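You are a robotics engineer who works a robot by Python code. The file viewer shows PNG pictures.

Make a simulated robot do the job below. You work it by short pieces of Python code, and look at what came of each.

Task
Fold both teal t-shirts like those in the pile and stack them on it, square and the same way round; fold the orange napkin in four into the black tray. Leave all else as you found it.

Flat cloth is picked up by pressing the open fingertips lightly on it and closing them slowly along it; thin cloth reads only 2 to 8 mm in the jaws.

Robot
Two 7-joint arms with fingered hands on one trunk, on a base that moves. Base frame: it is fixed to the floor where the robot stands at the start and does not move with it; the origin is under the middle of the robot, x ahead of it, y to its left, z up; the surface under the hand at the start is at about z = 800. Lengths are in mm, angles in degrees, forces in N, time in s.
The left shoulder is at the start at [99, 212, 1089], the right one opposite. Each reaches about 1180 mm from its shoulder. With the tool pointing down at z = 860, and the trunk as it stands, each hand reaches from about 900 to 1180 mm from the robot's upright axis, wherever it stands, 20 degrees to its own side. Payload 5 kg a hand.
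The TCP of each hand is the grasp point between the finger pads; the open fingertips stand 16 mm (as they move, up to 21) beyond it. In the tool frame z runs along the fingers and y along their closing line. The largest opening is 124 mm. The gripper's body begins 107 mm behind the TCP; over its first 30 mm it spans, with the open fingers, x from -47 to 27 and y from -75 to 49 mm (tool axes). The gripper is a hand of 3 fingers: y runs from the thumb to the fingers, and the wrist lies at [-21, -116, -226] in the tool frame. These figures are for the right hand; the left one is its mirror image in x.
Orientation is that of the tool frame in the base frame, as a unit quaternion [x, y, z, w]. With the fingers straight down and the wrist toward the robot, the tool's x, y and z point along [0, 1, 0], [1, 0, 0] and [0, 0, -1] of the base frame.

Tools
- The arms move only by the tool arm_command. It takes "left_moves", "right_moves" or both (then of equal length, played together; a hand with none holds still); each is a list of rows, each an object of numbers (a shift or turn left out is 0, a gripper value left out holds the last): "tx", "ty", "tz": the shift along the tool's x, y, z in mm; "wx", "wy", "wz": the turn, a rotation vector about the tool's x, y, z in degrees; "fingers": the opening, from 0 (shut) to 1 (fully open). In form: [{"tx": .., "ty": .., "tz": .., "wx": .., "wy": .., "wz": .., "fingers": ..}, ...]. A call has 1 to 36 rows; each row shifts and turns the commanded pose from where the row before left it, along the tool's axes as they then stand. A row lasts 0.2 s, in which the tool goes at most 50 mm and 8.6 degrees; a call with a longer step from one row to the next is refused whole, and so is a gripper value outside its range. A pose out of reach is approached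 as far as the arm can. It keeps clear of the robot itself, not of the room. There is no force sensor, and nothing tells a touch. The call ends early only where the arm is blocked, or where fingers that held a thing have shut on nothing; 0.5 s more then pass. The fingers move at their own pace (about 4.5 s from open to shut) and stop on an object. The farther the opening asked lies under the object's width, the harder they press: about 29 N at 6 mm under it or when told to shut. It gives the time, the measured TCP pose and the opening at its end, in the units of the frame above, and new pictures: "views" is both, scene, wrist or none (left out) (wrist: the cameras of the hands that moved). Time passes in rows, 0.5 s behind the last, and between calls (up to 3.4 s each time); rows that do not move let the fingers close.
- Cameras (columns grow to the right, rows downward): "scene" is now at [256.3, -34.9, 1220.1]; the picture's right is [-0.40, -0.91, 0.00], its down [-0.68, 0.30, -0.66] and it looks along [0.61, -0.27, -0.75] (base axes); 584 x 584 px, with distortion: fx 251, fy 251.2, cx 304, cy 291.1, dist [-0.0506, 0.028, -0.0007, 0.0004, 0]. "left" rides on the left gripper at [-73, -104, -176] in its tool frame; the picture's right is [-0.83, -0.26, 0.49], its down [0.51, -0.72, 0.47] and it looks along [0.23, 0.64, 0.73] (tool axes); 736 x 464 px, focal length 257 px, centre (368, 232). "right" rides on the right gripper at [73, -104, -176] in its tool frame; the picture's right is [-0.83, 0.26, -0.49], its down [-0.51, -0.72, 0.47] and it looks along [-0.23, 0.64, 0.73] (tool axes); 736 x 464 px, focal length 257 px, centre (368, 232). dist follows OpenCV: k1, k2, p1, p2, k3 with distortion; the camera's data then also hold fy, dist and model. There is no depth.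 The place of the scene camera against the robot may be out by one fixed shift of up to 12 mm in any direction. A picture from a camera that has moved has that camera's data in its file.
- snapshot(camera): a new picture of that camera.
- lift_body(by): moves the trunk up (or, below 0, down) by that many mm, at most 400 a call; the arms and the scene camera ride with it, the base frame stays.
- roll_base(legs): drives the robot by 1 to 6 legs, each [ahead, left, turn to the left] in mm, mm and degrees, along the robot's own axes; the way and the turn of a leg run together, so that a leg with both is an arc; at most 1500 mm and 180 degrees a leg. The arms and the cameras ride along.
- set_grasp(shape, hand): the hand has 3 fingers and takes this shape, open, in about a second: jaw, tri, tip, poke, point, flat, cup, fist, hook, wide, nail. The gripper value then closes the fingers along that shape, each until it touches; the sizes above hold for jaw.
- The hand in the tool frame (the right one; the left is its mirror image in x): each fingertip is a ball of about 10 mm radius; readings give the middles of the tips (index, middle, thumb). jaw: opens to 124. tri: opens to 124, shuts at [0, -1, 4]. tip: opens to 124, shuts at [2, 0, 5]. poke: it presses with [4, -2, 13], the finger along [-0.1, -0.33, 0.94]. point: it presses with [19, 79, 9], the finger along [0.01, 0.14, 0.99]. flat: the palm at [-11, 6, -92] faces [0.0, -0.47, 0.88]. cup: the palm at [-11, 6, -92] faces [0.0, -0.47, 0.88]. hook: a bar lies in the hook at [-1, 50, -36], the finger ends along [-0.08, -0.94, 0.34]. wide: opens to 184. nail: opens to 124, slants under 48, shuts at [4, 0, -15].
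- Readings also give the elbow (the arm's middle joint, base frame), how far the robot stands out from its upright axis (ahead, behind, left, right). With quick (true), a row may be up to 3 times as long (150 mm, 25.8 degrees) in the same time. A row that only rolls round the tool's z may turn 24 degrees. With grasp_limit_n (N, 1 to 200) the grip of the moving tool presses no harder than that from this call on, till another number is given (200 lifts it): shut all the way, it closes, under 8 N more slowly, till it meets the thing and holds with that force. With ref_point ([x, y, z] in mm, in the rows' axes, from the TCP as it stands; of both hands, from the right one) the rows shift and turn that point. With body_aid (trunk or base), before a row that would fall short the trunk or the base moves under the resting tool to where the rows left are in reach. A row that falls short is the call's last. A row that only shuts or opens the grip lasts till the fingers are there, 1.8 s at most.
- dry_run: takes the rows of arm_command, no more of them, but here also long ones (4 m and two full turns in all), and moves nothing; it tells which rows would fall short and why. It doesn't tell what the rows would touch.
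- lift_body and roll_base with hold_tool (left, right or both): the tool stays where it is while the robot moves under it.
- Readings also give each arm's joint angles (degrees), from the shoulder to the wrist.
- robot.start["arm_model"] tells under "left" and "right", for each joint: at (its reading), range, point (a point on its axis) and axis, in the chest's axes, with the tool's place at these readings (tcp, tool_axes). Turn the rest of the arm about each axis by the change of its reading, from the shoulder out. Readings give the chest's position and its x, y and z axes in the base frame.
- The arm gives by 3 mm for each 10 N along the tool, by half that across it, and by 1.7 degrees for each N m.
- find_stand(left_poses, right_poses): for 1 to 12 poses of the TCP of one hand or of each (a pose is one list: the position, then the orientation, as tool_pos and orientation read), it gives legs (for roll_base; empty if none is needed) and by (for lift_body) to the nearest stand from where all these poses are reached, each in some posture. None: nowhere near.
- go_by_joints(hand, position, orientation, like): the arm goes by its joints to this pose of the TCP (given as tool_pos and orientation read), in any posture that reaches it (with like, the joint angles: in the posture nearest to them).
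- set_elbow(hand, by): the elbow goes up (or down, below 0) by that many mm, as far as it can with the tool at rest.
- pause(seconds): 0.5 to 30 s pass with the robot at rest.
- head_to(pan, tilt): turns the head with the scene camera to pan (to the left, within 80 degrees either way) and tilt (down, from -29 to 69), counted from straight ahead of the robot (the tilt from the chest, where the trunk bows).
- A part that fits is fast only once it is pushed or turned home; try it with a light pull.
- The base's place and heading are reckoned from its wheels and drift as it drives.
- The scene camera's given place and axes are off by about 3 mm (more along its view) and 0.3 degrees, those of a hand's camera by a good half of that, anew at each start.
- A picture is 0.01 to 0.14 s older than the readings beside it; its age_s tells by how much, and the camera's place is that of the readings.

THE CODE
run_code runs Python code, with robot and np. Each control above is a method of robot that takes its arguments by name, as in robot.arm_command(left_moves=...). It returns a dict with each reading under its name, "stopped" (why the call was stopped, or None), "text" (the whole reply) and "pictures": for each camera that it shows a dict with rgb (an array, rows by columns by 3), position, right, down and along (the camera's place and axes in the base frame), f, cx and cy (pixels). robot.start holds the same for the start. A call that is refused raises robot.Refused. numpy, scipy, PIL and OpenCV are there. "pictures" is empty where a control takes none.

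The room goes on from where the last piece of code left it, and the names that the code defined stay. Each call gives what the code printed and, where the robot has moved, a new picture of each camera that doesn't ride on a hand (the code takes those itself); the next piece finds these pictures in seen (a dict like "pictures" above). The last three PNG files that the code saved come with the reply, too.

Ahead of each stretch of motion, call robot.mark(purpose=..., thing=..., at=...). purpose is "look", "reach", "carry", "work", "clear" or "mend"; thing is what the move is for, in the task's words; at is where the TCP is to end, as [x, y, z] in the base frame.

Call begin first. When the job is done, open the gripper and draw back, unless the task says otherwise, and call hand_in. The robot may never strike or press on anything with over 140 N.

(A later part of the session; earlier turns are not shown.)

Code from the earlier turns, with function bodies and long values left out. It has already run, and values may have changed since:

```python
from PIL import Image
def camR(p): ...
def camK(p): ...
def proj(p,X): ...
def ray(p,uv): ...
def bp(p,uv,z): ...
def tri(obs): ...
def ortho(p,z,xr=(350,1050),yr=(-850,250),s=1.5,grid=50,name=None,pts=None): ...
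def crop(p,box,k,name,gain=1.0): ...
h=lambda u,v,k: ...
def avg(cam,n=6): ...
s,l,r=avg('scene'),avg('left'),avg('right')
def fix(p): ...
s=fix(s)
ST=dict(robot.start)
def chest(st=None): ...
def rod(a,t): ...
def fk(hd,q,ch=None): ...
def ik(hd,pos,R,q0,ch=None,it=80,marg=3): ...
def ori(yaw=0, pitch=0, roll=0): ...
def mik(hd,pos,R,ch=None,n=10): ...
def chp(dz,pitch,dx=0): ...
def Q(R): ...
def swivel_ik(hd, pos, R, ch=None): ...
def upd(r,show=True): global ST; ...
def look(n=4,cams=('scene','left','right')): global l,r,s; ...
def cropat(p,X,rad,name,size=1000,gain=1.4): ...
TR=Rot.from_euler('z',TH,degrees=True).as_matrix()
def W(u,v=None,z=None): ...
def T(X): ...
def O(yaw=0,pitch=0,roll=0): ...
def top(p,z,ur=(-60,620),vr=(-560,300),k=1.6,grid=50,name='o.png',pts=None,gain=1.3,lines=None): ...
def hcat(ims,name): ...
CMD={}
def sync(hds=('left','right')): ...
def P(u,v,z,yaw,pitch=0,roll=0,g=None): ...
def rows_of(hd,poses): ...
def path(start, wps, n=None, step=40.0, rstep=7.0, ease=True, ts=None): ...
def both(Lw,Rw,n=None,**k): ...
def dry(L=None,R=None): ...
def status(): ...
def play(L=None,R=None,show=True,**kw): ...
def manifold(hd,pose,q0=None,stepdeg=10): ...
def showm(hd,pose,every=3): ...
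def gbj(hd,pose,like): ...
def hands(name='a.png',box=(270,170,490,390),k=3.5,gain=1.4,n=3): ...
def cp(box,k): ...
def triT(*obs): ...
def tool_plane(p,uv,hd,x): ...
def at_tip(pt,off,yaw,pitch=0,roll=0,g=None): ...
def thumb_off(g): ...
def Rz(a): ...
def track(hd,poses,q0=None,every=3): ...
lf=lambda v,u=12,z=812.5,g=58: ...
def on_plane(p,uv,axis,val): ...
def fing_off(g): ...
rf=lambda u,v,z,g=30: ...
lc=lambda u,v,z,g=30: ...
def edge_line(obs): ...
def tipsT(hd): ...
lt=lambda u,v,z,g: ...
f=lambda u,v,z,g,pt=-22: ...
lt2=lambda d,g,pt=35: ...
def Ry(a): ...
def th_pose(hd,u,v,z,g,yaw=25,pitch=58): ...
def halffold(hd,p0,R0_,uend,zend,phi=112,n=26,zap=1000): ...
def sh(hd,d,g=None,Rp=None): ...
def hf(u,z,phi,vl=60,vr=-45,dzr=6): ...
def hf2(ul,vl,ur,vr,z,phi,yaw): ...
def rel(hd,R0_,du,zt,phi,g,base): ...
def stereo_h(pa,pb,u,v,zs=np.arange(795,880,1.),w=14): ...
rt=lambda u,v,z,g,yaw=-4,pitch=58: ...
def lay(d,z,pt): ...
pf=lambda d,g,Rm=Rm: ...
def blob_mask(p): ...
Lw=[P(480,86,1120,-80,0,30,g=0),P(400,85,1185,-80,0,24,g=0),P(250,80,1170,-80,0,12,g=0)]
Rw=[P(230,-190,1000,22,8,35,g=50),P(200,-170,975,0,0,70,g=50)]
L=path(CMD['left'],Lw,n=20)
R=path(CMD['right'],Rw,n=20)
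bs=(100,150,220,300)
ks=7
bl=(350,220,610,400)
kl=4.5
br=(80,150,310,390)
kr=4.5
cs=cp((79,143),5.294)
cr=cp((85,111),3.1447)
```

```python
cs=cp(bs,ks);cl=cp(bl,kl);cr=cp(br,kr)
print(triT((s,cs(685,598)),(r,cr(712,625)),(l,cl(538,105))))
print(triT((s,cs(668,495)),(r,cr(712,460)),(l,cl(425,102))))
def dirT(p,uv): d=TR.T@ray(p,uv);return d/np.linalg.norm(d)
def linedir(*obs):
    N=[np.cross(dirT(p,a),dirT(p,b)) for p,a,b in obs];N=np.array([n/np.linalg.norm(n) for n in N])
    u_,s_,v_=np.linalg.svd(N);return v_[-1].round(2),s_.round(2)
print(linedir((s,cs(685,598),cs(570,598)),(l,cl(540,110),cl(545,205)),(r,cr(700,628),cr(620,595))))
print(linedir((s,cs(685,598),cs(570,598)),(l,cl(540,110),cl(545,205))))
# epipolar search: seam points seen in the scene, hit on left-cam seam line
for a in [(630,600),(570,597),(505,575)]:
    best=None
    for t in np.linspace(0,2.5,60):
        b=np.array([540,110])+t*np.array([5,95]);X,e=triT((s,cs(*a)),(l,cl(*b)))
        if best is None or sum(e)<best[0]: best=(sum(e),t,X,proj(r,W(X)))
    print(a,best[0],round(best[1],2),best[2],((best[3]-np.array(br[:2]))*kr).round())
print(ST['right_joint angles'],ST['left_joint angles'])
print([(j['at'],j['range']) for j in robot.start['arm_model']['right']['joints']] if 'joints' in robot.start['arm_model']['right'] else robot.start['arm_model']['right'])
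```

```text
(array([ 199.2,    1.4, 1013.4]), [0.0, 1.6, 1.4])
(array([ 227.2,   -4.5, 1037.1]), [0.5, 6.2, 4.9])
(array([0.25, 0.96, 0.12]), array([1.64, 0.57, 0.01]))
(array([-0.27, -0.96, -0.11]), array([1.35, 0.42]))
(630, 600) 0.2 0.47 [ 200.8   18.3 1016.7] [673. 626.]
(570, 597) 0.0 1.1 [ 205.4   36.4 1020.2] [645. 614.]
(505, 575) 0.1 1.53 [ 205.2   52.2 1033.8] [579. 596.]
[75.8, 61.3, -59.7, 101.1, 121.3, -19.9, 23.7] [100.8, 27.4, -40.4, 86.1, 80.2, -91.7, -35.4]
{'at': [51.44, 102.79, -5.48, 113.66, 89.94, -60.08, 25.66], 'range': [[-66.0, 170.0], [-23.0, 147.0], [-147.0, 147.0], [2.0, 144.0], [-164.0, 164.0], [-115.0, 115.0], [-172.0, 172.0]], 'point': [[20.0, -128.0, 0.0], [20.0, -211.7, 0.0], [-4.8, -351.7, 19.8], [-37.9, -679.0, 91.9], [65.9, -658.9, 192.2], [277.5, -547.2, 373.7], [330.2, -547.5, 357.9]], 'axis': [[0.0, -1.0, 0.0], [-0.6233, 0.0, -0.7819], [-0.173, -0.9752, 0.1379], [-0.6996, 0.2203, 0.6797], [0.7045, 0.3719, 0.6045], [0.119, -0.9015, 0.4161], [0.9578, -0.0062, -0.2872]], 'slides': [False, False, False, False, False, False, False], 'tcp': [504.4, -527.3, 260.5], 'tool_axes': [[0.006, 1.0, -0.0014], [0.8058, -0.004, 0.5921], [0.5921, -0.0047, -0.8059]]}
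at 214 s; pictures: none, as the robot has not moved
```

```python
def frame(y,z):
    z=np.array(z,float);z/=np.linalg.norm(z);y=np.array(y,float);y-=z*(y@z);y/=np.linalg.norm(y);return np.stack([np.cross(y,z),y,z],1)
Rg=frame((0.75,0.0,-0.66),(0.2,0.97,0.12));print(Rg.round(2))
Gp=np.array([213,17,1024.])
pre=(Gp-Rg[:,2]*60,Rg,44)
R=path(CMD['right'],[pre]);track('right',R);dry(None,R)
robot.mark(purpose='reach',thing='hem corner of the second teal t-shirt',at=W(Gp).round().tolist())
play(None,R)
look(4)
crop(s,(100,130,280,300),6,'a.png',1.5)
crop(l,(330,150,610,400),4,'b.png',1.4)
crop(r,(130,120,450,420),3.5,'c.png',2.0)
```

```text
[[ 0.64  0.74  0.2 ]
 [-0.22 -0.07  0.97]
 [ 0.73 -0.67  0.12]]
0 True [76, 61, -60, 102, 120, -19, 27] m 42 elb [-291. -616. 1074.] wr [  83. -383. 1032.]
3 True [86, 61, -74, 105, 110, -12, 58] m 39 elb [-266. -612. 1104.] wr [  75. -337. 1036.]
6 True [119, 56, -115, 108, 107, 7, 92] m 31 elb [-203. -591. 1223.] wr [  65. -288. 1043.]
9 True [125, 51, -123, 111, 128, 12, 90] m 24 elb [-175. -567. 1255.] wr [  57. -248. 1051.]
right_moves 10 max 15.7 6.1
every row is in reach
right fingertips at the last pose, as now bent (base frame): [[637.0, -196.0, 1001.0], [623.0, -189.0, 983.0], [580.0, -187.0, 1042.0]]
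t 216.8
  left [ 250.2   79.3 1171.3] err [ 0.2 -0.7  1.3] [-0.1  0.1  0.1] gap 0.0 tips [[-4.1, 6.8, 6.1], [14.0, 5.5, 3.9], [3.2, -13.1, 3.2]] q [101.0, 27.0, -40.0, 86.0, 80.0, -92.0, -35.0] elb [ -74.  411. 1132.]
  right [ 200.8  -41.9 1017.3] err [-0.1 -0.5  0.5] [-0.3  0.   0.1] gap 46.0 tips [[8.1, 30.9, 5.4], [-15.3, 31.6, 4.1], [-0.5, -32.4, 2.7]] q [123.0, 52.0, -120.0, 111.0, 133.0, 10.0, 84.0] elb [-179. -572. 1244.]
at 217 s; pictures: scene, a.png, b.png, c.png
```

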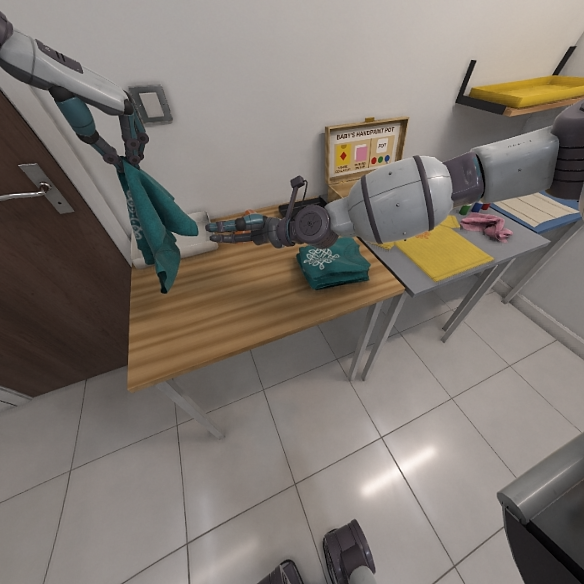

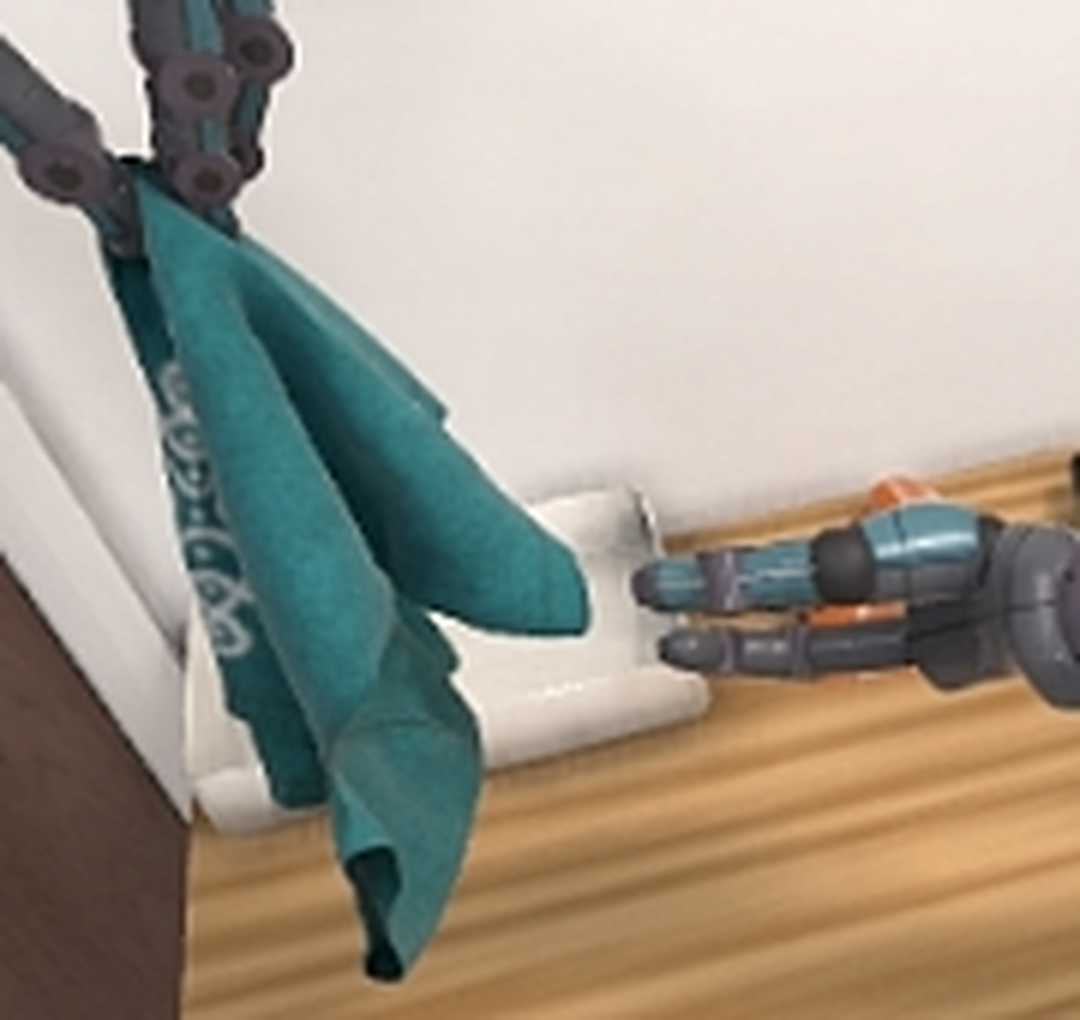

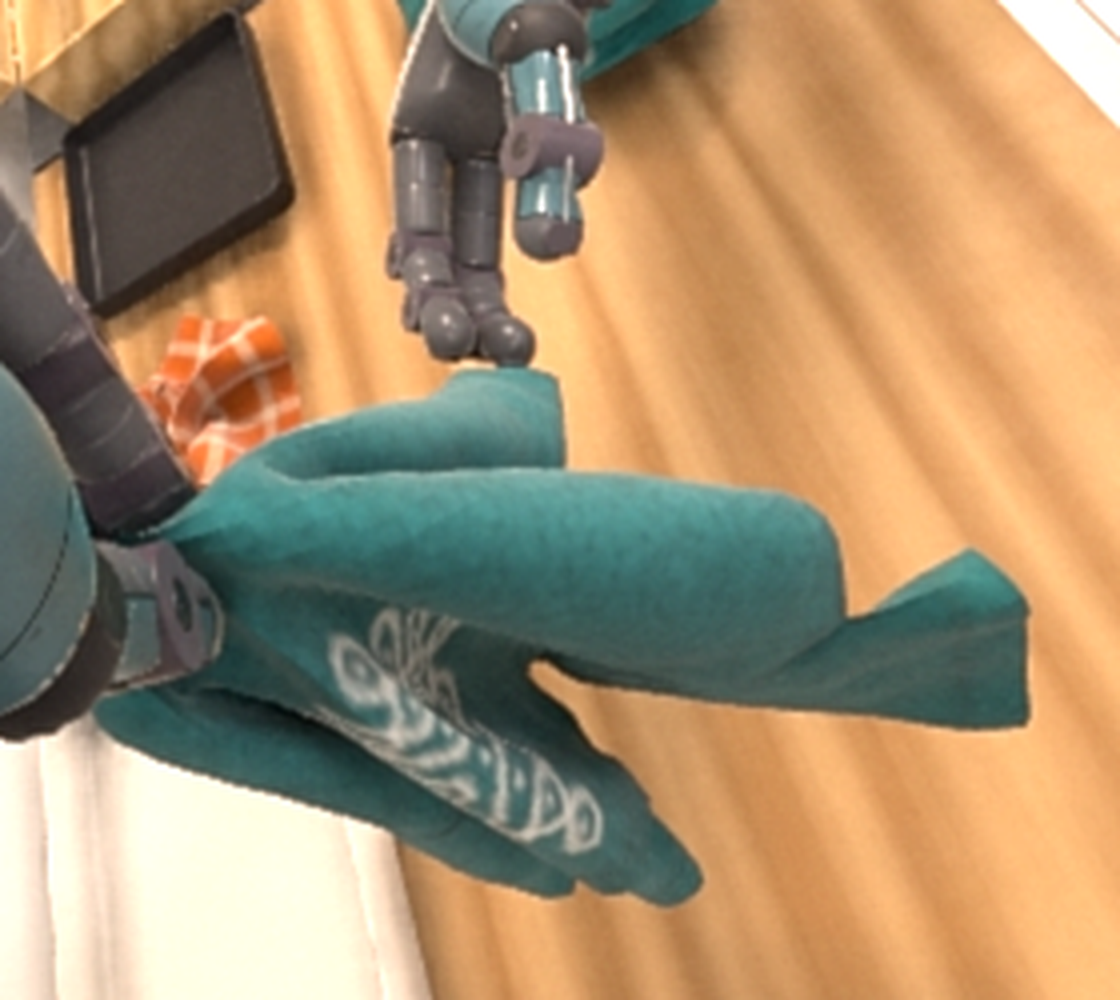

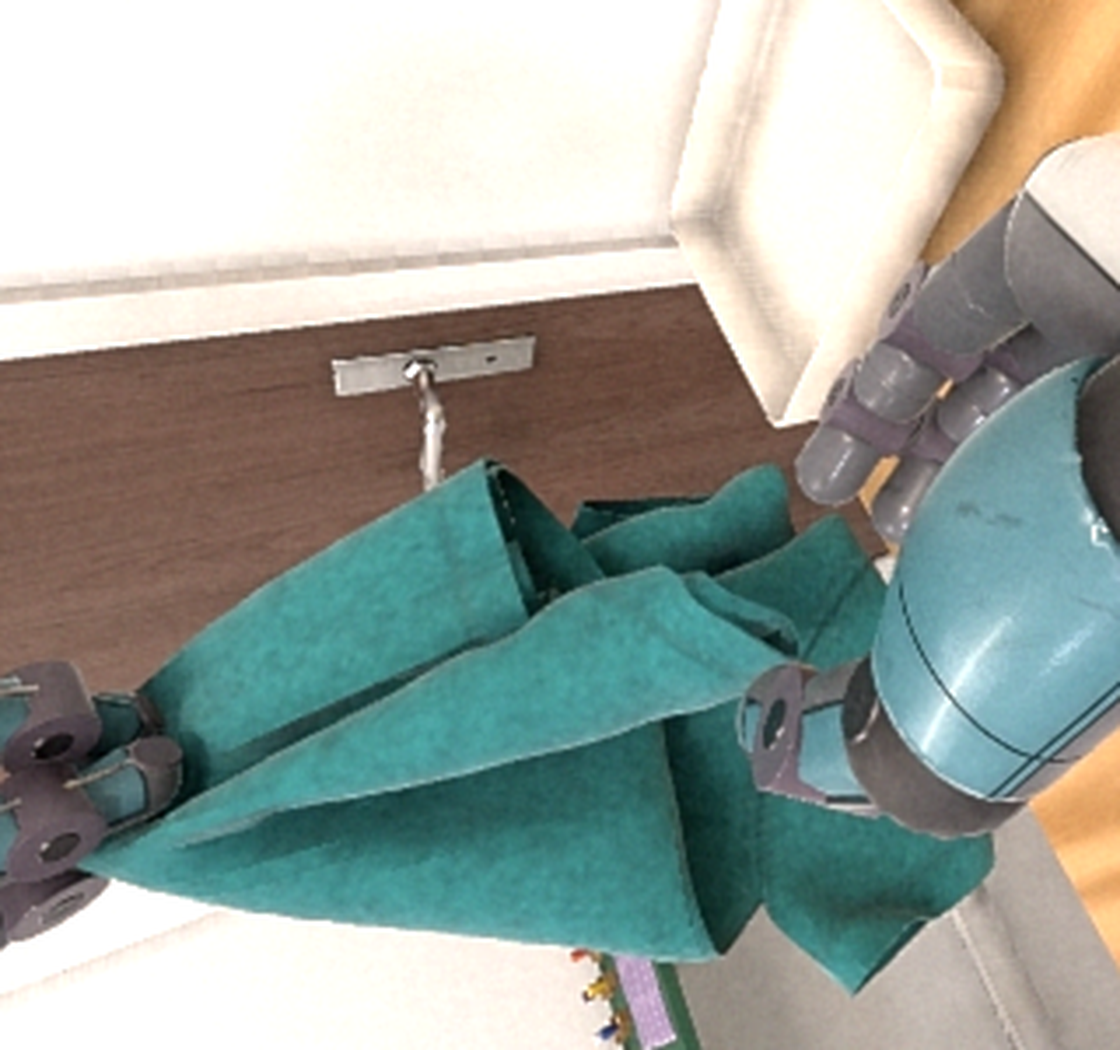

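```python
Gp=np.array([211.5,16.5,1022.5])
R=path(CMD['right'],[(Gp,Rg,44)],n=4)
R+=[(Gp,Rg,g) for g in (34,24,14,6,0,0,0)]
play(None,R,grasp_limit_n=22)
look(4)
crop(s,(100,130,280,300),6,'a.png',1.5)
crop(l,(330,150,610,400),4,'b.png',1.4)
crop(r,(200,140,450,380),4.4,'c.png',2.0)
```

```text
t 221.6
  left [ 250.2   79.3 1171.3] err [ 0.2 -0.7  1.3] [-0.1  0.1  0.1] gap 0.0 tips [[-4.1, 6.8, 6.1], [14.0, 5.5, 3.9], [3.2, -13.1, 3.2]] q [101.0, 27.0, -40.0, 86.0, 80.0, -92.0, -35.0] elb [ -74.  411. 1132.]
  right [ 211.1   16.  1022.8] err [-0.4 -0.5  0.3] [-0.1 -0.   0.2] gap 4.9 tips [[9.1, 8.9, 3.9], [-15.2, 8.2, 2.1], [0.4, -6.8, 0.5]] q [127.0, 44.0, -124.0, 109.0, 140.0, 16.0, 82.0] elb [-134. -524. 1269.]
at 222 s; pictures: scene, a.png, b.png, c.png
```

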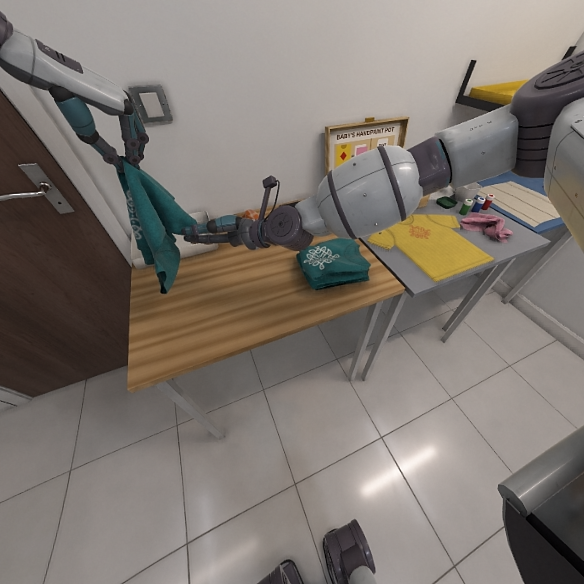

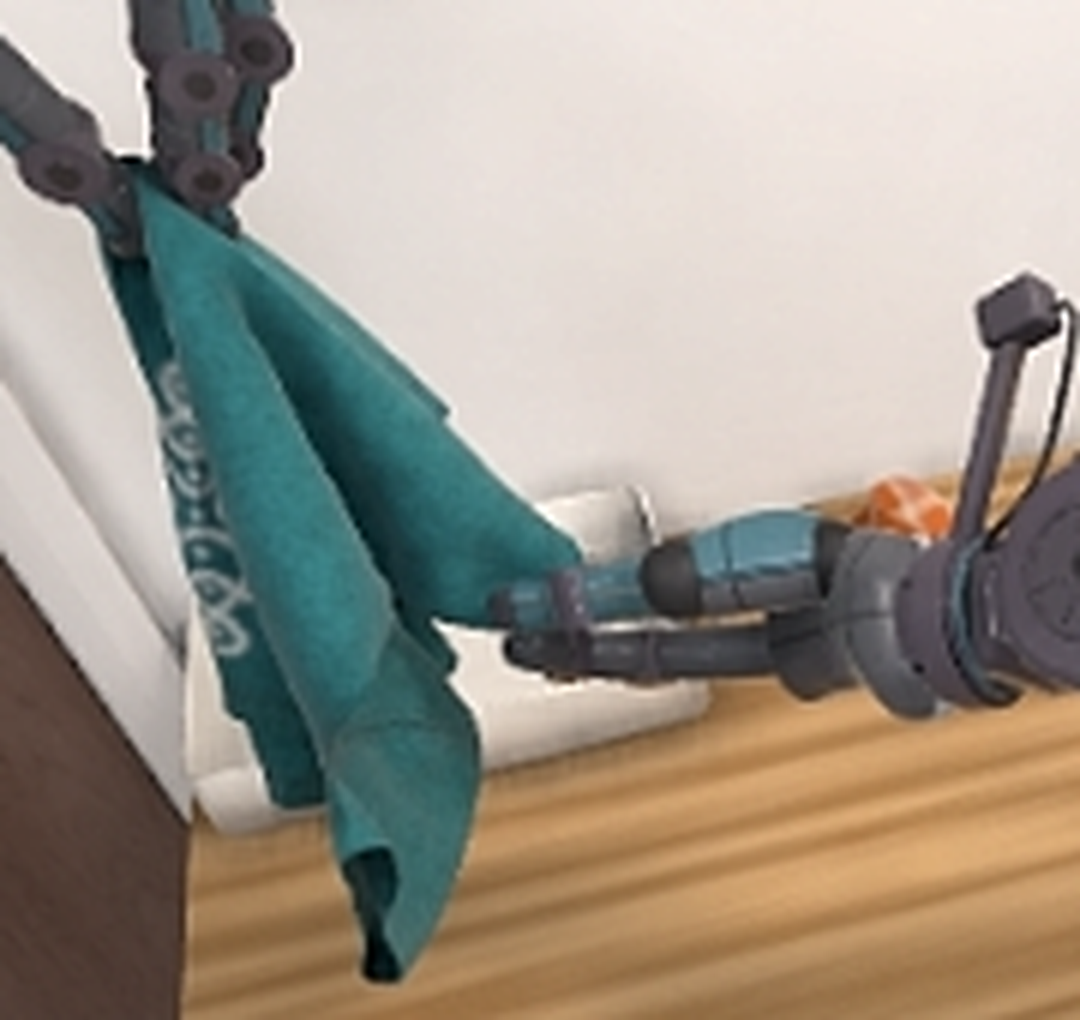

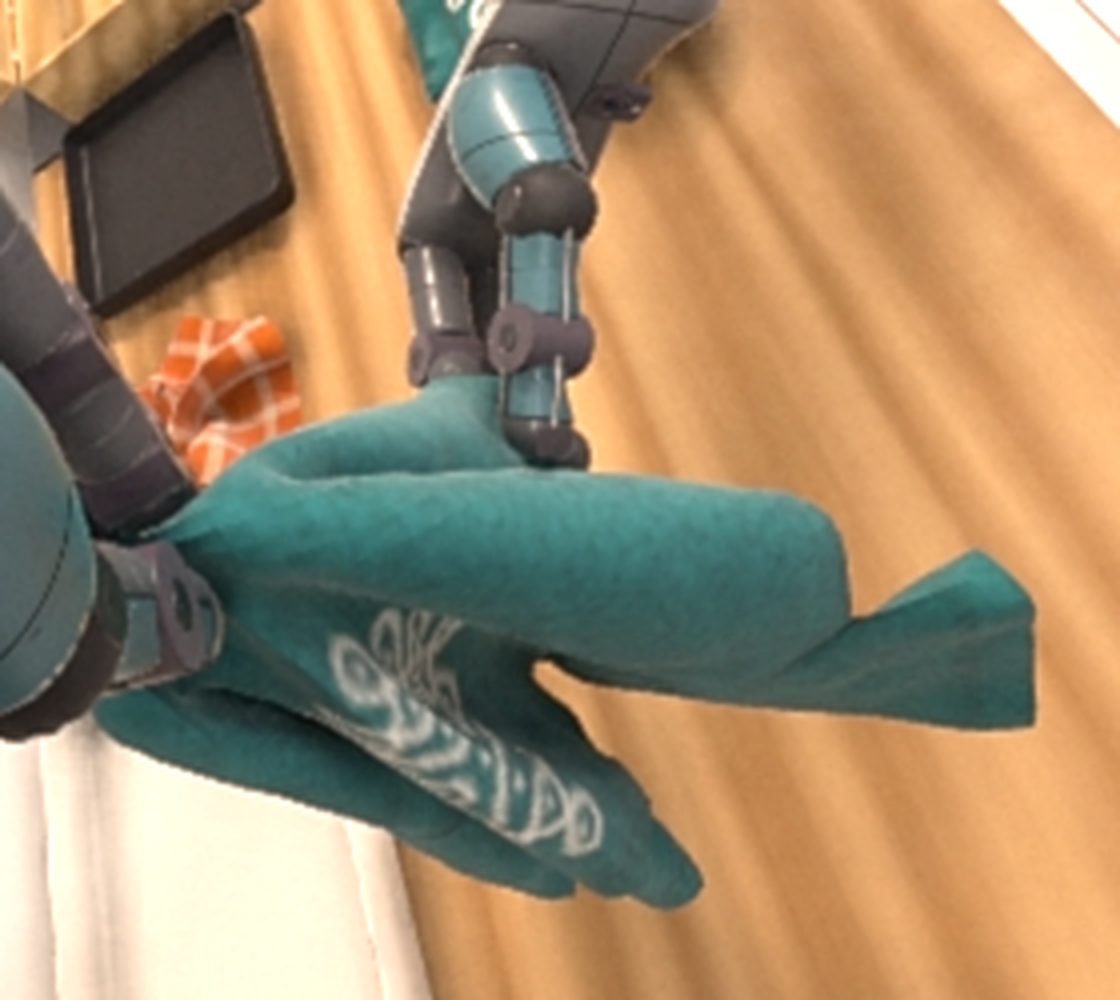

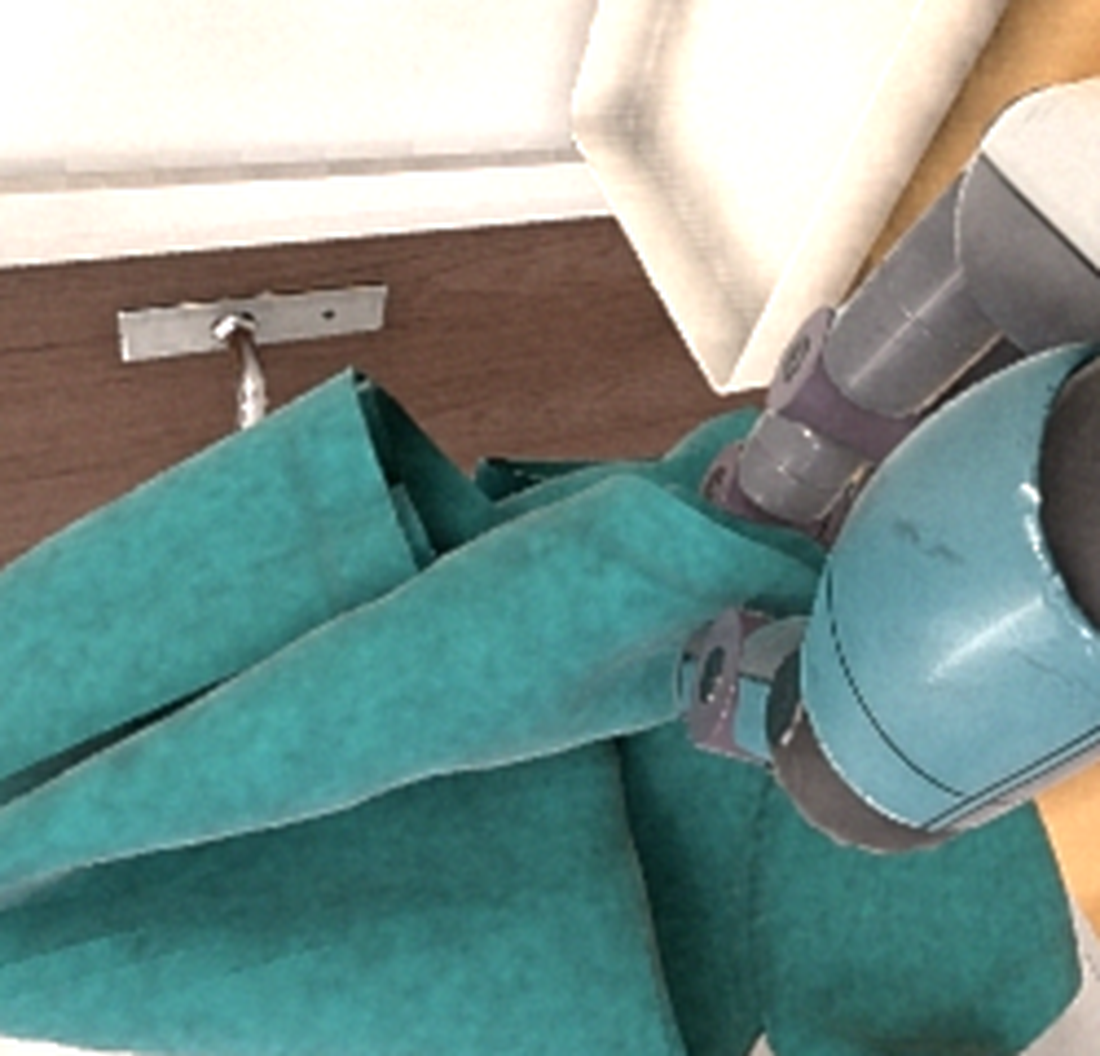

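```python
R1=path(CMD['right'],[(np.array([205,-25,1090.]),frame((0.85,0,-0.5),(0.1,0.98,-0.15)),0),P(205,-45,1180,0,0,62,g=0)],n=10)
L1=[CMD['left']]*8+[sh('left',(0,0,0),g) for g in (20,40)]
L2=[sh('left',(0,0,0),50)]*2+path(CMD['left'],[P(245,150,1190,-65,0,0,g=50),P(215,215,1120,-25,0,-40,g=50),P(200,215,1050,0,0,-65,g=50)],n=18)
R2=[R1[-1]]*2+path(R1[-1],[P(200,-70,1325,0,0,48,g=0)],n=14)
R2+= [R2[-1]]*4
track('right',R1+R2,every=4);track('left',L1+L2,every=4);dry(L1+L2,R1+R2)
```

```text
0 True [129, 44, -126, 110, 140, 15, 80] m 21 elb [-138. -526. 1285.] wr [  68. -197. 1071.]
4 True [150, 44, -139, 112, 138, 8, 70] m 7 elb [-179. -528. 1404.] wr [  76. -238. 1187.]
8 True [154, 47, -135, 110, 122, 0, 62] m 11 elb [-206. -545. 1418.] wr [  88. -254. 1260.]
12 True [155, 48, -134, 110, 115, -2, 66] m 13 elb [-209. -548. 1419.] wr [  89. -254. 1273.]
16 True [154, 50, -125, 109, 105, -14, 74] m 15 elb [-222. -562. 1411.] wr [  87. -255. 1334.]
20 True [147, 53, -108, 107, 100, -30, 74] m 22 elb [-219. -576. 1376.] wr [  86. -254. 1395.]
24 True [142, 53, -95, 104, 99, -43, 73] m 27 elb [-208. -572. 1362.] wr [  84. -252. 1454.]
28 True [137, 53, -87, 104, 96, -48, 73] m 33 elb [-197. -572. 1337.] wr [  84. -252. 1460.]
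29 True [135, 53, -85, 104, 95, -49, 73] m 34 elb [-195. -571. 1332.] wr [  84. -252. 1460.]
0 True [101, 28, -42, 86, 81, -91, -35] m 24 elb [ -75.  416. 1136.] wr [ 204.  190. 1395.]
4 True [104, 30, -46, 86, 84, -88, -35] m 27 elb [ -78.  430. 1153.] wr [ 204.  190. 1395.]
8 True [106, 32, -50, 86, 87, -85, -35] m 29 elb [ -81.  440. 1167.] wr [ 204.  190. 1395.]
12 True [107, 34, -52, 86, 89, -84, -33] m 31 elb [ -86.  452. 1180.] wr [ 206.  201. 1400.]
16 True [108, 40, -52, 82, 96, -85, -16] m 30 elb [-115.  498. 1191.] wr [ 217.  297. 1404.]
20 True [101, 48, -50, 85, 102, -77, 2] m 37 elb [-163.  547. 1156.] wr [ 202.  376. 1340.]
24 True [90, 55, -47, 92, 106, -63, 21] m 52 elb [-224.  588. 1116.] wr [ 162.  419. 1253.]
28 True [73, 62, -43, 102, 106, -37, 36] m 41 elb [-303.  621. 1077.] wr [  92.  430. 1138.]
29 True [71, 62, -43, 103, 106, -34, 38] m 41 elb [-310.  623. 1074.] wr [  84.  429. 1126.]
left_moves 30 max 26.8 6.7
right_moves 30 max 25.4 6.8
every row is in reach
left fingertips at the last pose, as now bent (base frame): [[630.0, 53.0, 1053.0], [630.0, 63.0, 1036.0], [612.0, 60.0, 1047.0]]
right fingertips at the last pose, as now bent (base frame): [[612.0, -215.0, 1329.0], [609.0, -232.0, 1313.0], [596.0, -221.0, 1325.0]]
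at 222 s; pictures: scene
```

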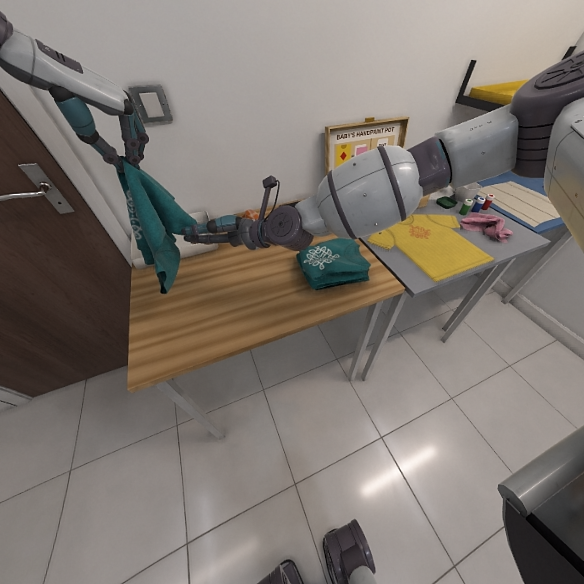

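```python
robot.mark(purpose='carry',thing='second teal t-shirt, hung from one hem corner',at=W([200,-70,1325]).round().tolist())
play(L1+L2,R1+R2,grasp_limit_n=22)
look(4)
crop(s,(60,0,340,320),3.4,'a.png',1.4)
crop(l,(0,0,736,464),1.6,'b.png',1.4)
crop(r,(0,0,736,464),1.6,'c.png',1.7)
```

```text
t 229.3
  left [ 200.7  215.  1052.2] err [ 0.7 -0.   2.2] [ 0.   0.  -0.2] gap 49.0 tips [[-7.6, 33.8, 5.4], [16.2, 34.2, 5.5], [-0.5, -36.6, 4.2]] q [56.0, 44.0, -12.0, 103.0, 87.0, -56.0, 41.0] elb [-301.  537.  940.]
  right [ 199.7  -69.9 1325.4] err [-0.3  0.1  0.4] [-0.1 -0.  -0.1] gap 3.0 tips [[7.2, 9.0, 5.2], [-15.9, 7.1, 3.7], [-1.8, -6.2, 1.5]] q [159.0, 50.0, -116.0, 104.0, 111.0, -33.0, 68.0] elb [-236. -558. 1439.]
at 230 s; pictures: scene, a.png, b.png, c.png
```

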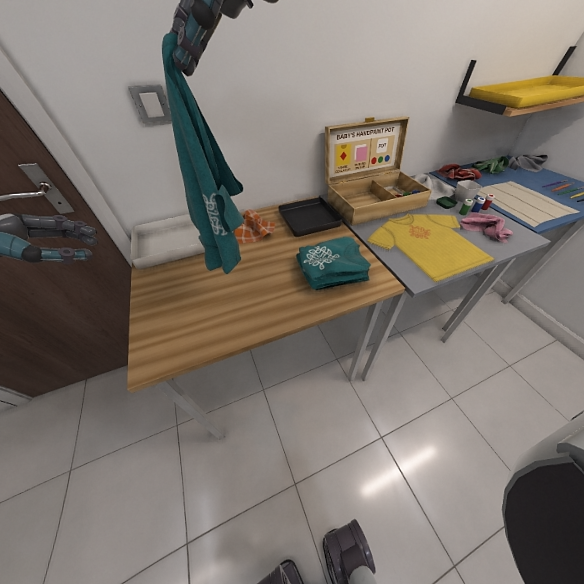

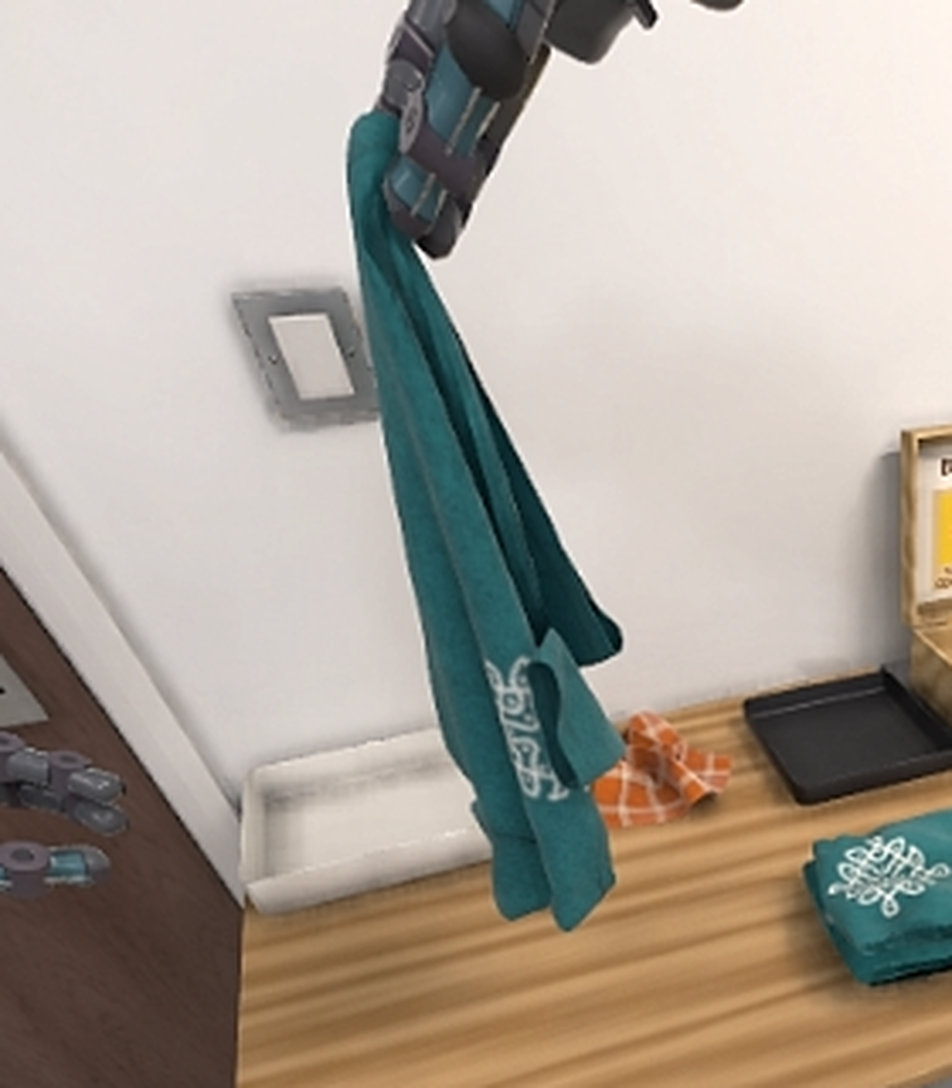

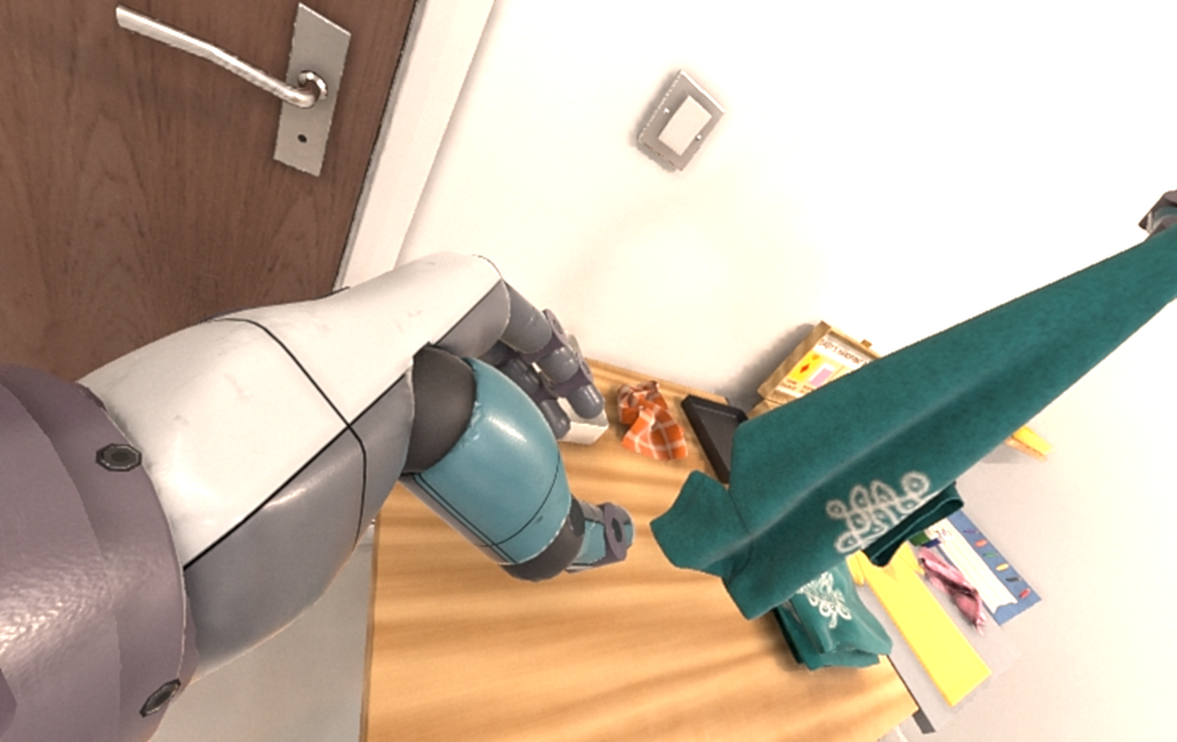

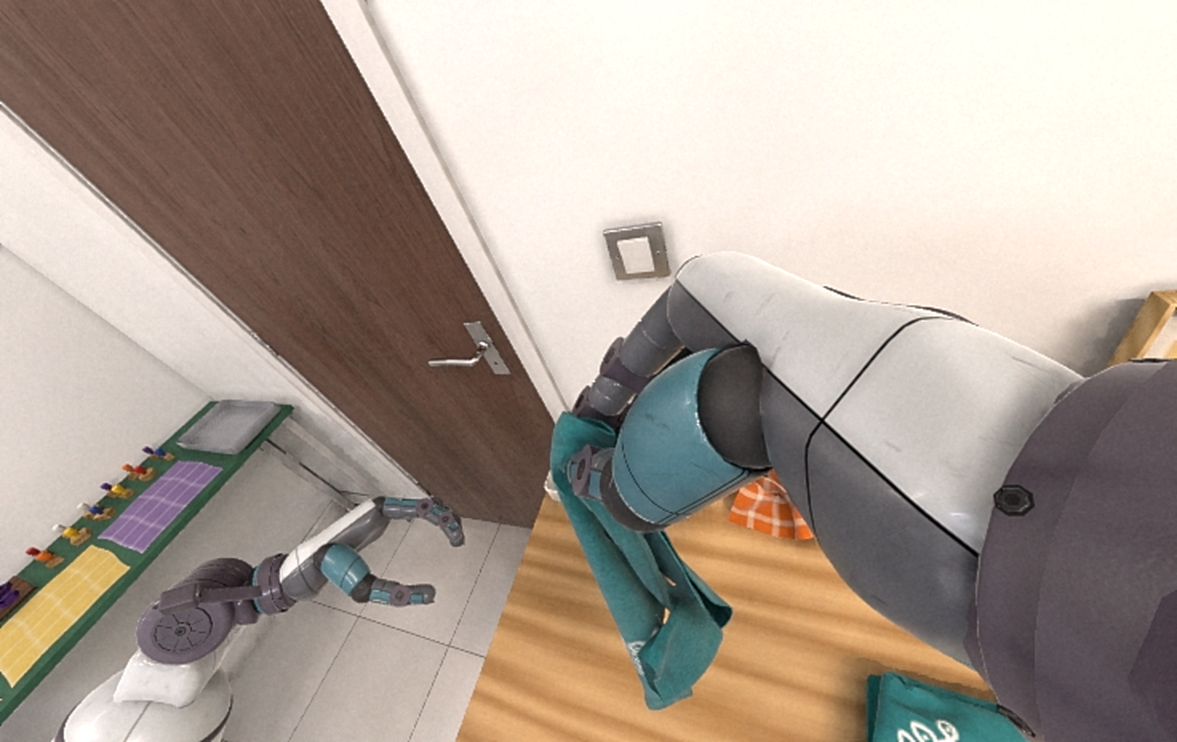

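```python
bs=(175,110,275,285);ks=6;crop(s,bs,ks,'a.png',1.6)
br=(340,290,480,455);kr=6.5;crop(r,br,kr,'c.png',2.0)
c1=cp((60,0),3.4);c2=cp((0,0),1.6)
print(triT((s,c1(620,648)),(r,c2(731,612))))
```

```text
(array([ 202.8, -125.4, 1096.2]), [0.7, 1.3])
at 230 s; pictures: a.png, c.png
```

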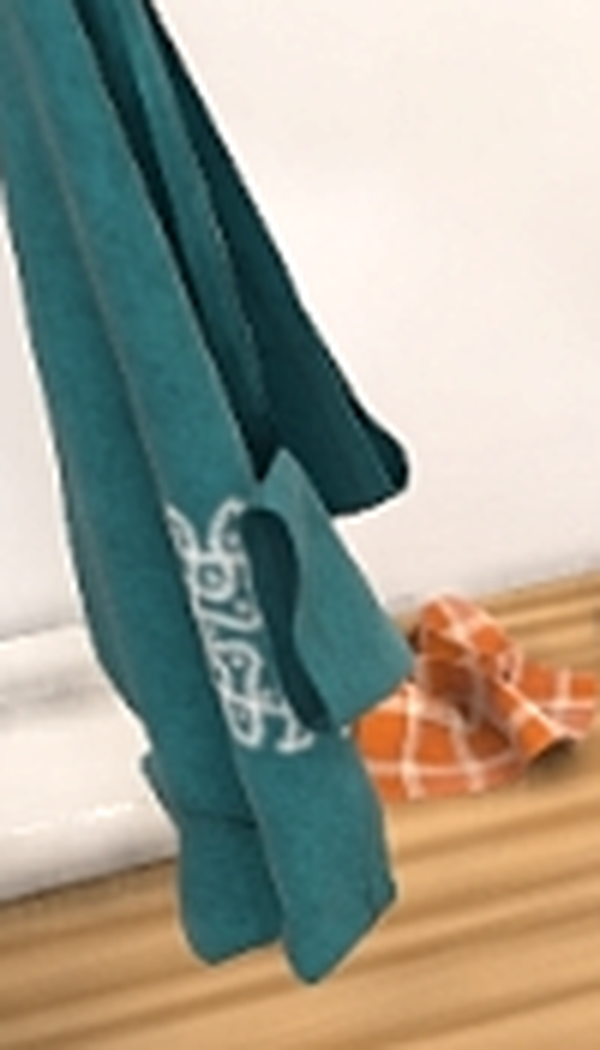

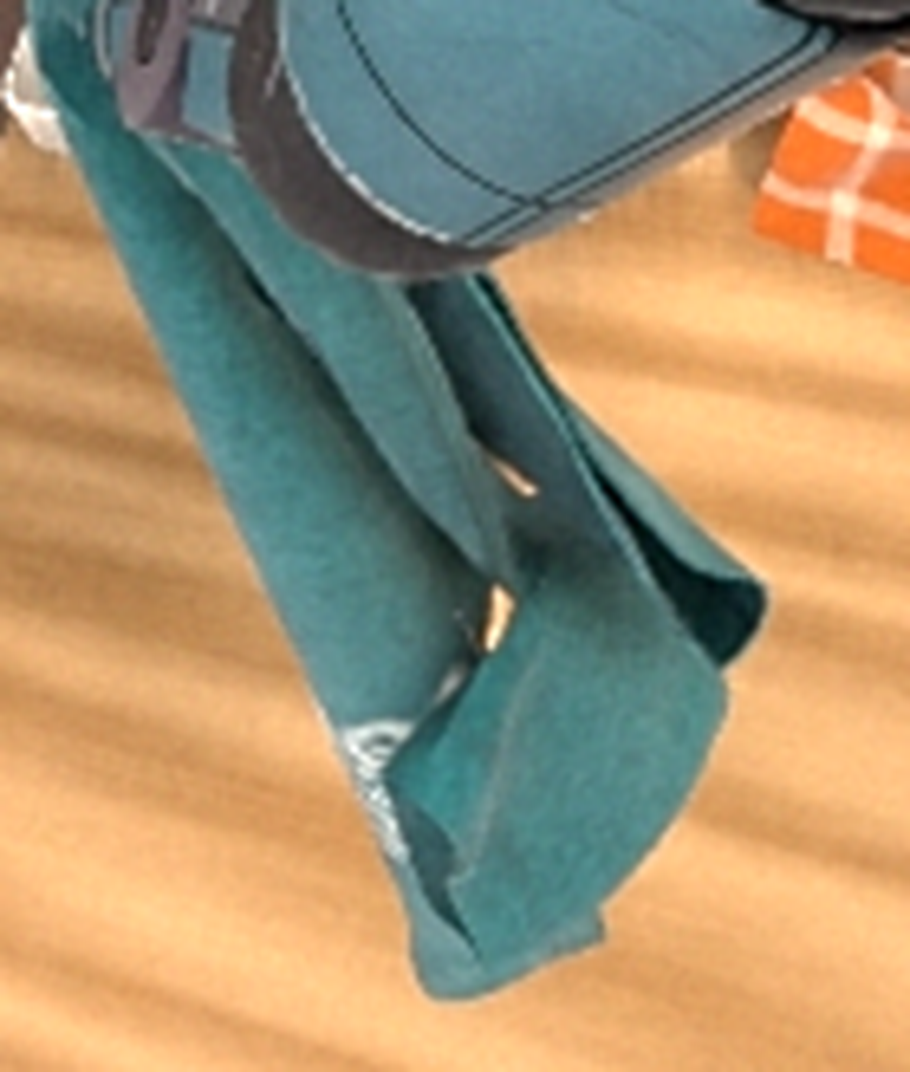

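```python
cs=cp(bs,ks);cr=cp(br,kr)
print(triT((s,cs(408,478)),(r,cr(766,600))))
print('seam',linedir((s,cs(398,498),cs(335,515)),(r,cr(760,628),cr(722,668))))
print('hem',linedir((s,cs(365,410),cs(200,100)),(r,cr(680,550),cr(560,395))))
print('sleeve tips',triT((s,cs(282,450)),(r,cr(385,775))),triT((s,cs(330,730)),(r,cr(478,955))),triT((s,cs(415,660)),(r,cr(725,700))))
for yaw,pos,roll in [(-90,(230,0,1325),48),(-110,(230,-30,1325),48),(-130,(230,-60,1325),48),(135,(150,-20,1310),20),(160,(130,-20,1300),10),(180,(130,-20,1300),0)]:
    print(yaw);R=path(CMD['right'],[P(*((np.array(pos)+CMD['right'][0])/2),yaw/2,0,(roll+48)/2,g=0),P(*pos,yaw,0,roll,g=0)]);track('right',R,every=50)
```

```text
(array([ 202.9, -126.7, 1098.3]), [0.5, 1.0])
seam (array([-0.77,  0.52,  0.36]), array([1.22, 0.71]))
hem (array([0.11, 0.29, 0.95]), array([1.3 , 0.56]))
sleeve tips (array([ 147.6,  -72.5, 1144.5]), [2.7, 4.7]) (array([ 136.7,  -69. , 1043.2]), [0.1, 0.1]) (array([ 199.4, -114.6, 1024.3]), [0.2, 0.3])
-90
0 True [158, 50, -115, 105, 105, -34, 75] m 12 elb [-234. -559. 1435.] wr [  77. -245. 1460.]
14 False [148, 17, -99, 96, 66, -112, 169] m 3 elb [ -92. -318. 1467.] wr [  47.  102. 1464.]
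15 False [150, 16, -101, 94, 68, -112, 169] m 3 elb [ -94. -307. 1475.] wr [  56.  110. 1468.]
-110
0 True [158, 50, -115, 105, 105, -34, 74] m 12 elb [-234. -560. 1434.] wr [  78. -246. 1460.]
15 False [150, 20, -101, 98, 68, -112, 169] m 3 elb [-103. -342. 1473.] wr [  51.   74. 1468.]
16 False [153, 16, -105, 92, 73, -112, 169] m 3 elb [-108. -314. 1494.] wr [  74.   90. 1478.]
17 False [156, 12, -111, 86, 79, -112, 169] m 3 elb [-115. -276. 1516.] wr [ 101.  110. 1487.]
18 False [159, 6, -117, 79, 86, -112, 169] m 3 elb [-124. -233. 1533.] wr [ 126.  131. 1493.]
19 False [160, 4, -120, 75, 90, -112, 169] m 3 elb [-128. -210. 1539.] wr [ 138.  141. 1494.]
-130
0 True [158, 50, -115, 105, 105, -34, 74] m 12 elb [-235. -560. 1434.] wr [  77. -247. 1460.]
15 False [151, 22, -102, 99, 68, -112, 169] m 3 elb [-111. -361. 1476.] wr [  52.   51. 1469.]
16 False [154, 19, -107, 94, 73, -112, 169] m 3 elb [-116. -334. 1497.] wr [  76.   65. 1480.]
17 False [157, 14, -112, 87, 80, -112, 169] m 3 elb [-122. -298. 1520.] wr [ 102.   83. 1489.]
18 False [160, 8, -119, 80, 87, -112, 169] m 3 elb [-131. -249. 1540.] wr [ 132.  104. 1495.]
19 False [167, -6, -141, 70, 109, -103, 169] m 3 elb [-167. -141. 1573.] wr [ 172.  131. 1488.]
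20 False [167, -9, -144, 67, 114, -106, 169] m 3 elb [-168. -120. 1570.] wr [ 183.  138. 1494.]
21 False [167, -9, -144, 65, 115, -108, 169] m 3 elb [-169. -119. 1569.] wr [ 186.  139. 1505.]
22 False [167, -9, -144, 64, 115, -110, 169] m 3 elb [-169. -118. 1569.] wr [ 187.  138. 1509.]
135
0 True [154, 51, -111, 103, 111, -36, 64] m 15 elb [-226. -562. 1418.] wr [  90. -255. 1461.]
21 False [146, 13, -112, 52, 161, -112, -74] m 3 elb [ -73. -286. 1445.] wr [ 301.  -57. 1511.]
22 False [148, 12, -114, 54, 161, -112, -79] m 3 elb [ -78. -281. 1456.] wr [ 291.  -44. 1513.]
23 False [148, 12, -115, 54, 161, -112, -82] m 3 elb [ -80. -279. 1461.] wr [ 287.  -38. 1514.]
160
0 True [154, 51, -111, 103, 111, -36, 64] m 15 elb [-226. -562. 1418.] wr [  90. -255. 1460.]
23 False [148, 14, -113, 57, 161, -112, -88] m 3 elb [ -82. -296. 1458.] wr [ 281.  -48. 1511.]
24 False [150, 13, -115, 59, 161, -112, -94] m 3 elb [ -88. -292. 1470.] wr [ 271.  -35. 1513.]
25 False [152, 13, -118, 61, 161, -112, -101] m 3 elb [ -94. -286. 1483.] wr [ 261.  -23. 1515.]
26 False [153, 12, -120, 62, 161, -112, -107] m 3 elb [-101. -278. 1495.] wr [ 252.  -12. 1517.]
27 False [154, 11, -122, 63, 161, -112, -110] m 3 elb [-104. -275. 1500.] wr [ 248.   -7. 1517.]
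180
0 True [154, 51, -111, 103, 111, -36, 64] m 15 elb [-226. -562. 1418.] wr [  90. -255. 1460.]
24 False [147, 15, -111, 57, 161, -112, -92] m 3 elb [ -81. -306. 1452.] wr [ 285.  -64. 1513.]
25 False [148, 15, -113, 58, 161, -112, -98] m 3 elb [ -85. -304. 1461.] wr [ 276.  -54. 1514.]
26 False [150, 15, -115, 60, 161, -112, -105] m 3 elb [ -90. -301. 1471.] wr [ 268.  -44. 1516.]
27 False [152, 14, -117, 62, 161, -112, -111] m 3 elb [ -96. -297. 1483.] wr [ 259.  -34. 1518.]
28 False [154, 13, -120, 63, 161, -112, -118] m 3 elb [-103. -291. 1495.] wr [ 250.  -25. 1519.]
29 False [155, 12, -122, 64, 161, -112, -126] m 3 elb [-110. -283. 1508.] wr [ 242.  -15. 1521.]
30 False [157, 11, -125, 65, 161, -112, -132] m 3 elb [-117. -275. 1519.] wr [ 235.   -7. 1523.]
31 False [158, 11, -126, 66, 161, -112, -135] m 3 elb [-121. -271. 1524.] wr [ 232.   -3. 1524.]
at 230 s; pictures: none, as the robot has not moved
```

```python
for yaw,pos,pitch,roll in [(110,(170,-30,1310),0,10),(130,(170,-30,1310),0,-10),(130,(170,-30,1310),-15,-10),(150,(170,-30,1310),-10,-20),(170,(170,-30,1310),-25,-10),(180,(170,-30,1310),-30,0)]:
    print(yaw,pitch,roll);R=path(CMD['right'],[P(*((np.array(pos)+CMD['right'][0])/2),yaw/2,pitch/2,(roll+48)/2,g=0),P(*pos,yaw,pitch,roll,g=0)]);track('right',R,every=50)
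for yaw in (-20,-45,-70):
    print('L',yaw);L=path(CMD['left'],[P(210,30,1090,yaw,0,-85,g=44)]);track('left',L,every=50)
```

```text
110 0 10
0 True [155, 51, -111, 103, 111, -36, 64] m 15 elb [-226. -562. 1419.] wr [  90. -254. 1461.]
20 True [128, 22, -68, 63, 126, -106, -49] m 9 elb [ -49. -356. 1328.] wr [ 266. -118. 1528.]
130 0 -10
0 True [155, 51, -111, 103, 110, -36, 65] m 15 elb [-226. -562. 1420.] wr [  89. -254. 1461.]
24 True [126, 25, -64, 71, 124, -102, -73] m 12 elb [ -57. -385. 1315.] wr [ 231. -130. 1536.]
130 -15 -10
0 True [155, 51, -111, 103, 111, -36, 64] m 15 elb [-226. -561. 1420.] wr [  90. -253. 1462.]
25 True [133, 25, -72, 76, 118, -102, -73] m 13 elb [ -66. -383. 1358.] wr [ 190.  -83. 1558.]
150 -10 -20
0 True [155, 51, -111, 103, 110, -36, 64] m 15 elb [-226. -561. 1420.] wr [  89. -254. 1462.]
28 True [128, 26, -67, 74, 123, -104, -96] m 10 elb [ -63. -393. 1328.] wr [ 207. -117. 1546.]
170 -25 -10
0 True [155, 51, -111, 103, 111, -36, 64] m 15 elb [-226. -561. 1419.] wr [  90. -254. 1462.]
32 True [138, 24, -80, 76, 120, -108, -113] m 7 elb [ -75. -373. 1395.] wr [ 176.  -49. 1564.]
180 -30 0
0 True [154, 51, -111, 103, 111, -36, 64] m 15 elb [-226. -561. 1419.] wr [  91. -254. 1462.]
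33 True [144, 22, -89, 78, 119, -108, -119] m 6 elb [ -87. -356. 1436.] wr [ 157.   -9. 1563.]
L -20
0 True [56, 43, -12, 102, 88, -56, 41] m 41 elb [-295.  530.  936.] wr [  90.  420. 1124.]
6 True [65, 24, -18, 91, 101, -61, 34] m 47 elb [-206.  399.  901.] wr [ 178.  282. 1089.]
L -45
0 True [57, 43, -12, 102, 89, -57, 40] m 42 elb [-295.  531.  938.] wr [  93.  425. 1125.]
9 True [77, 19, -23, 69, 116, -86, 18] m 29 elb [-128.  357.  962.] wr [ 288.  272. 1089.]
L -70
0 True [57, 43, -12, 102, 89, -58, 39] m 42 elb [-294.  532.  939.] wr [  94.  427. 1126.]
12 True [93, 11, -35, 39, 124, -112, 3] m 3 elb [ -54.  283. 1063.] wr [ 383.  216. 1088.]
at 230 s; pictures: none, as the robot has not moved
```

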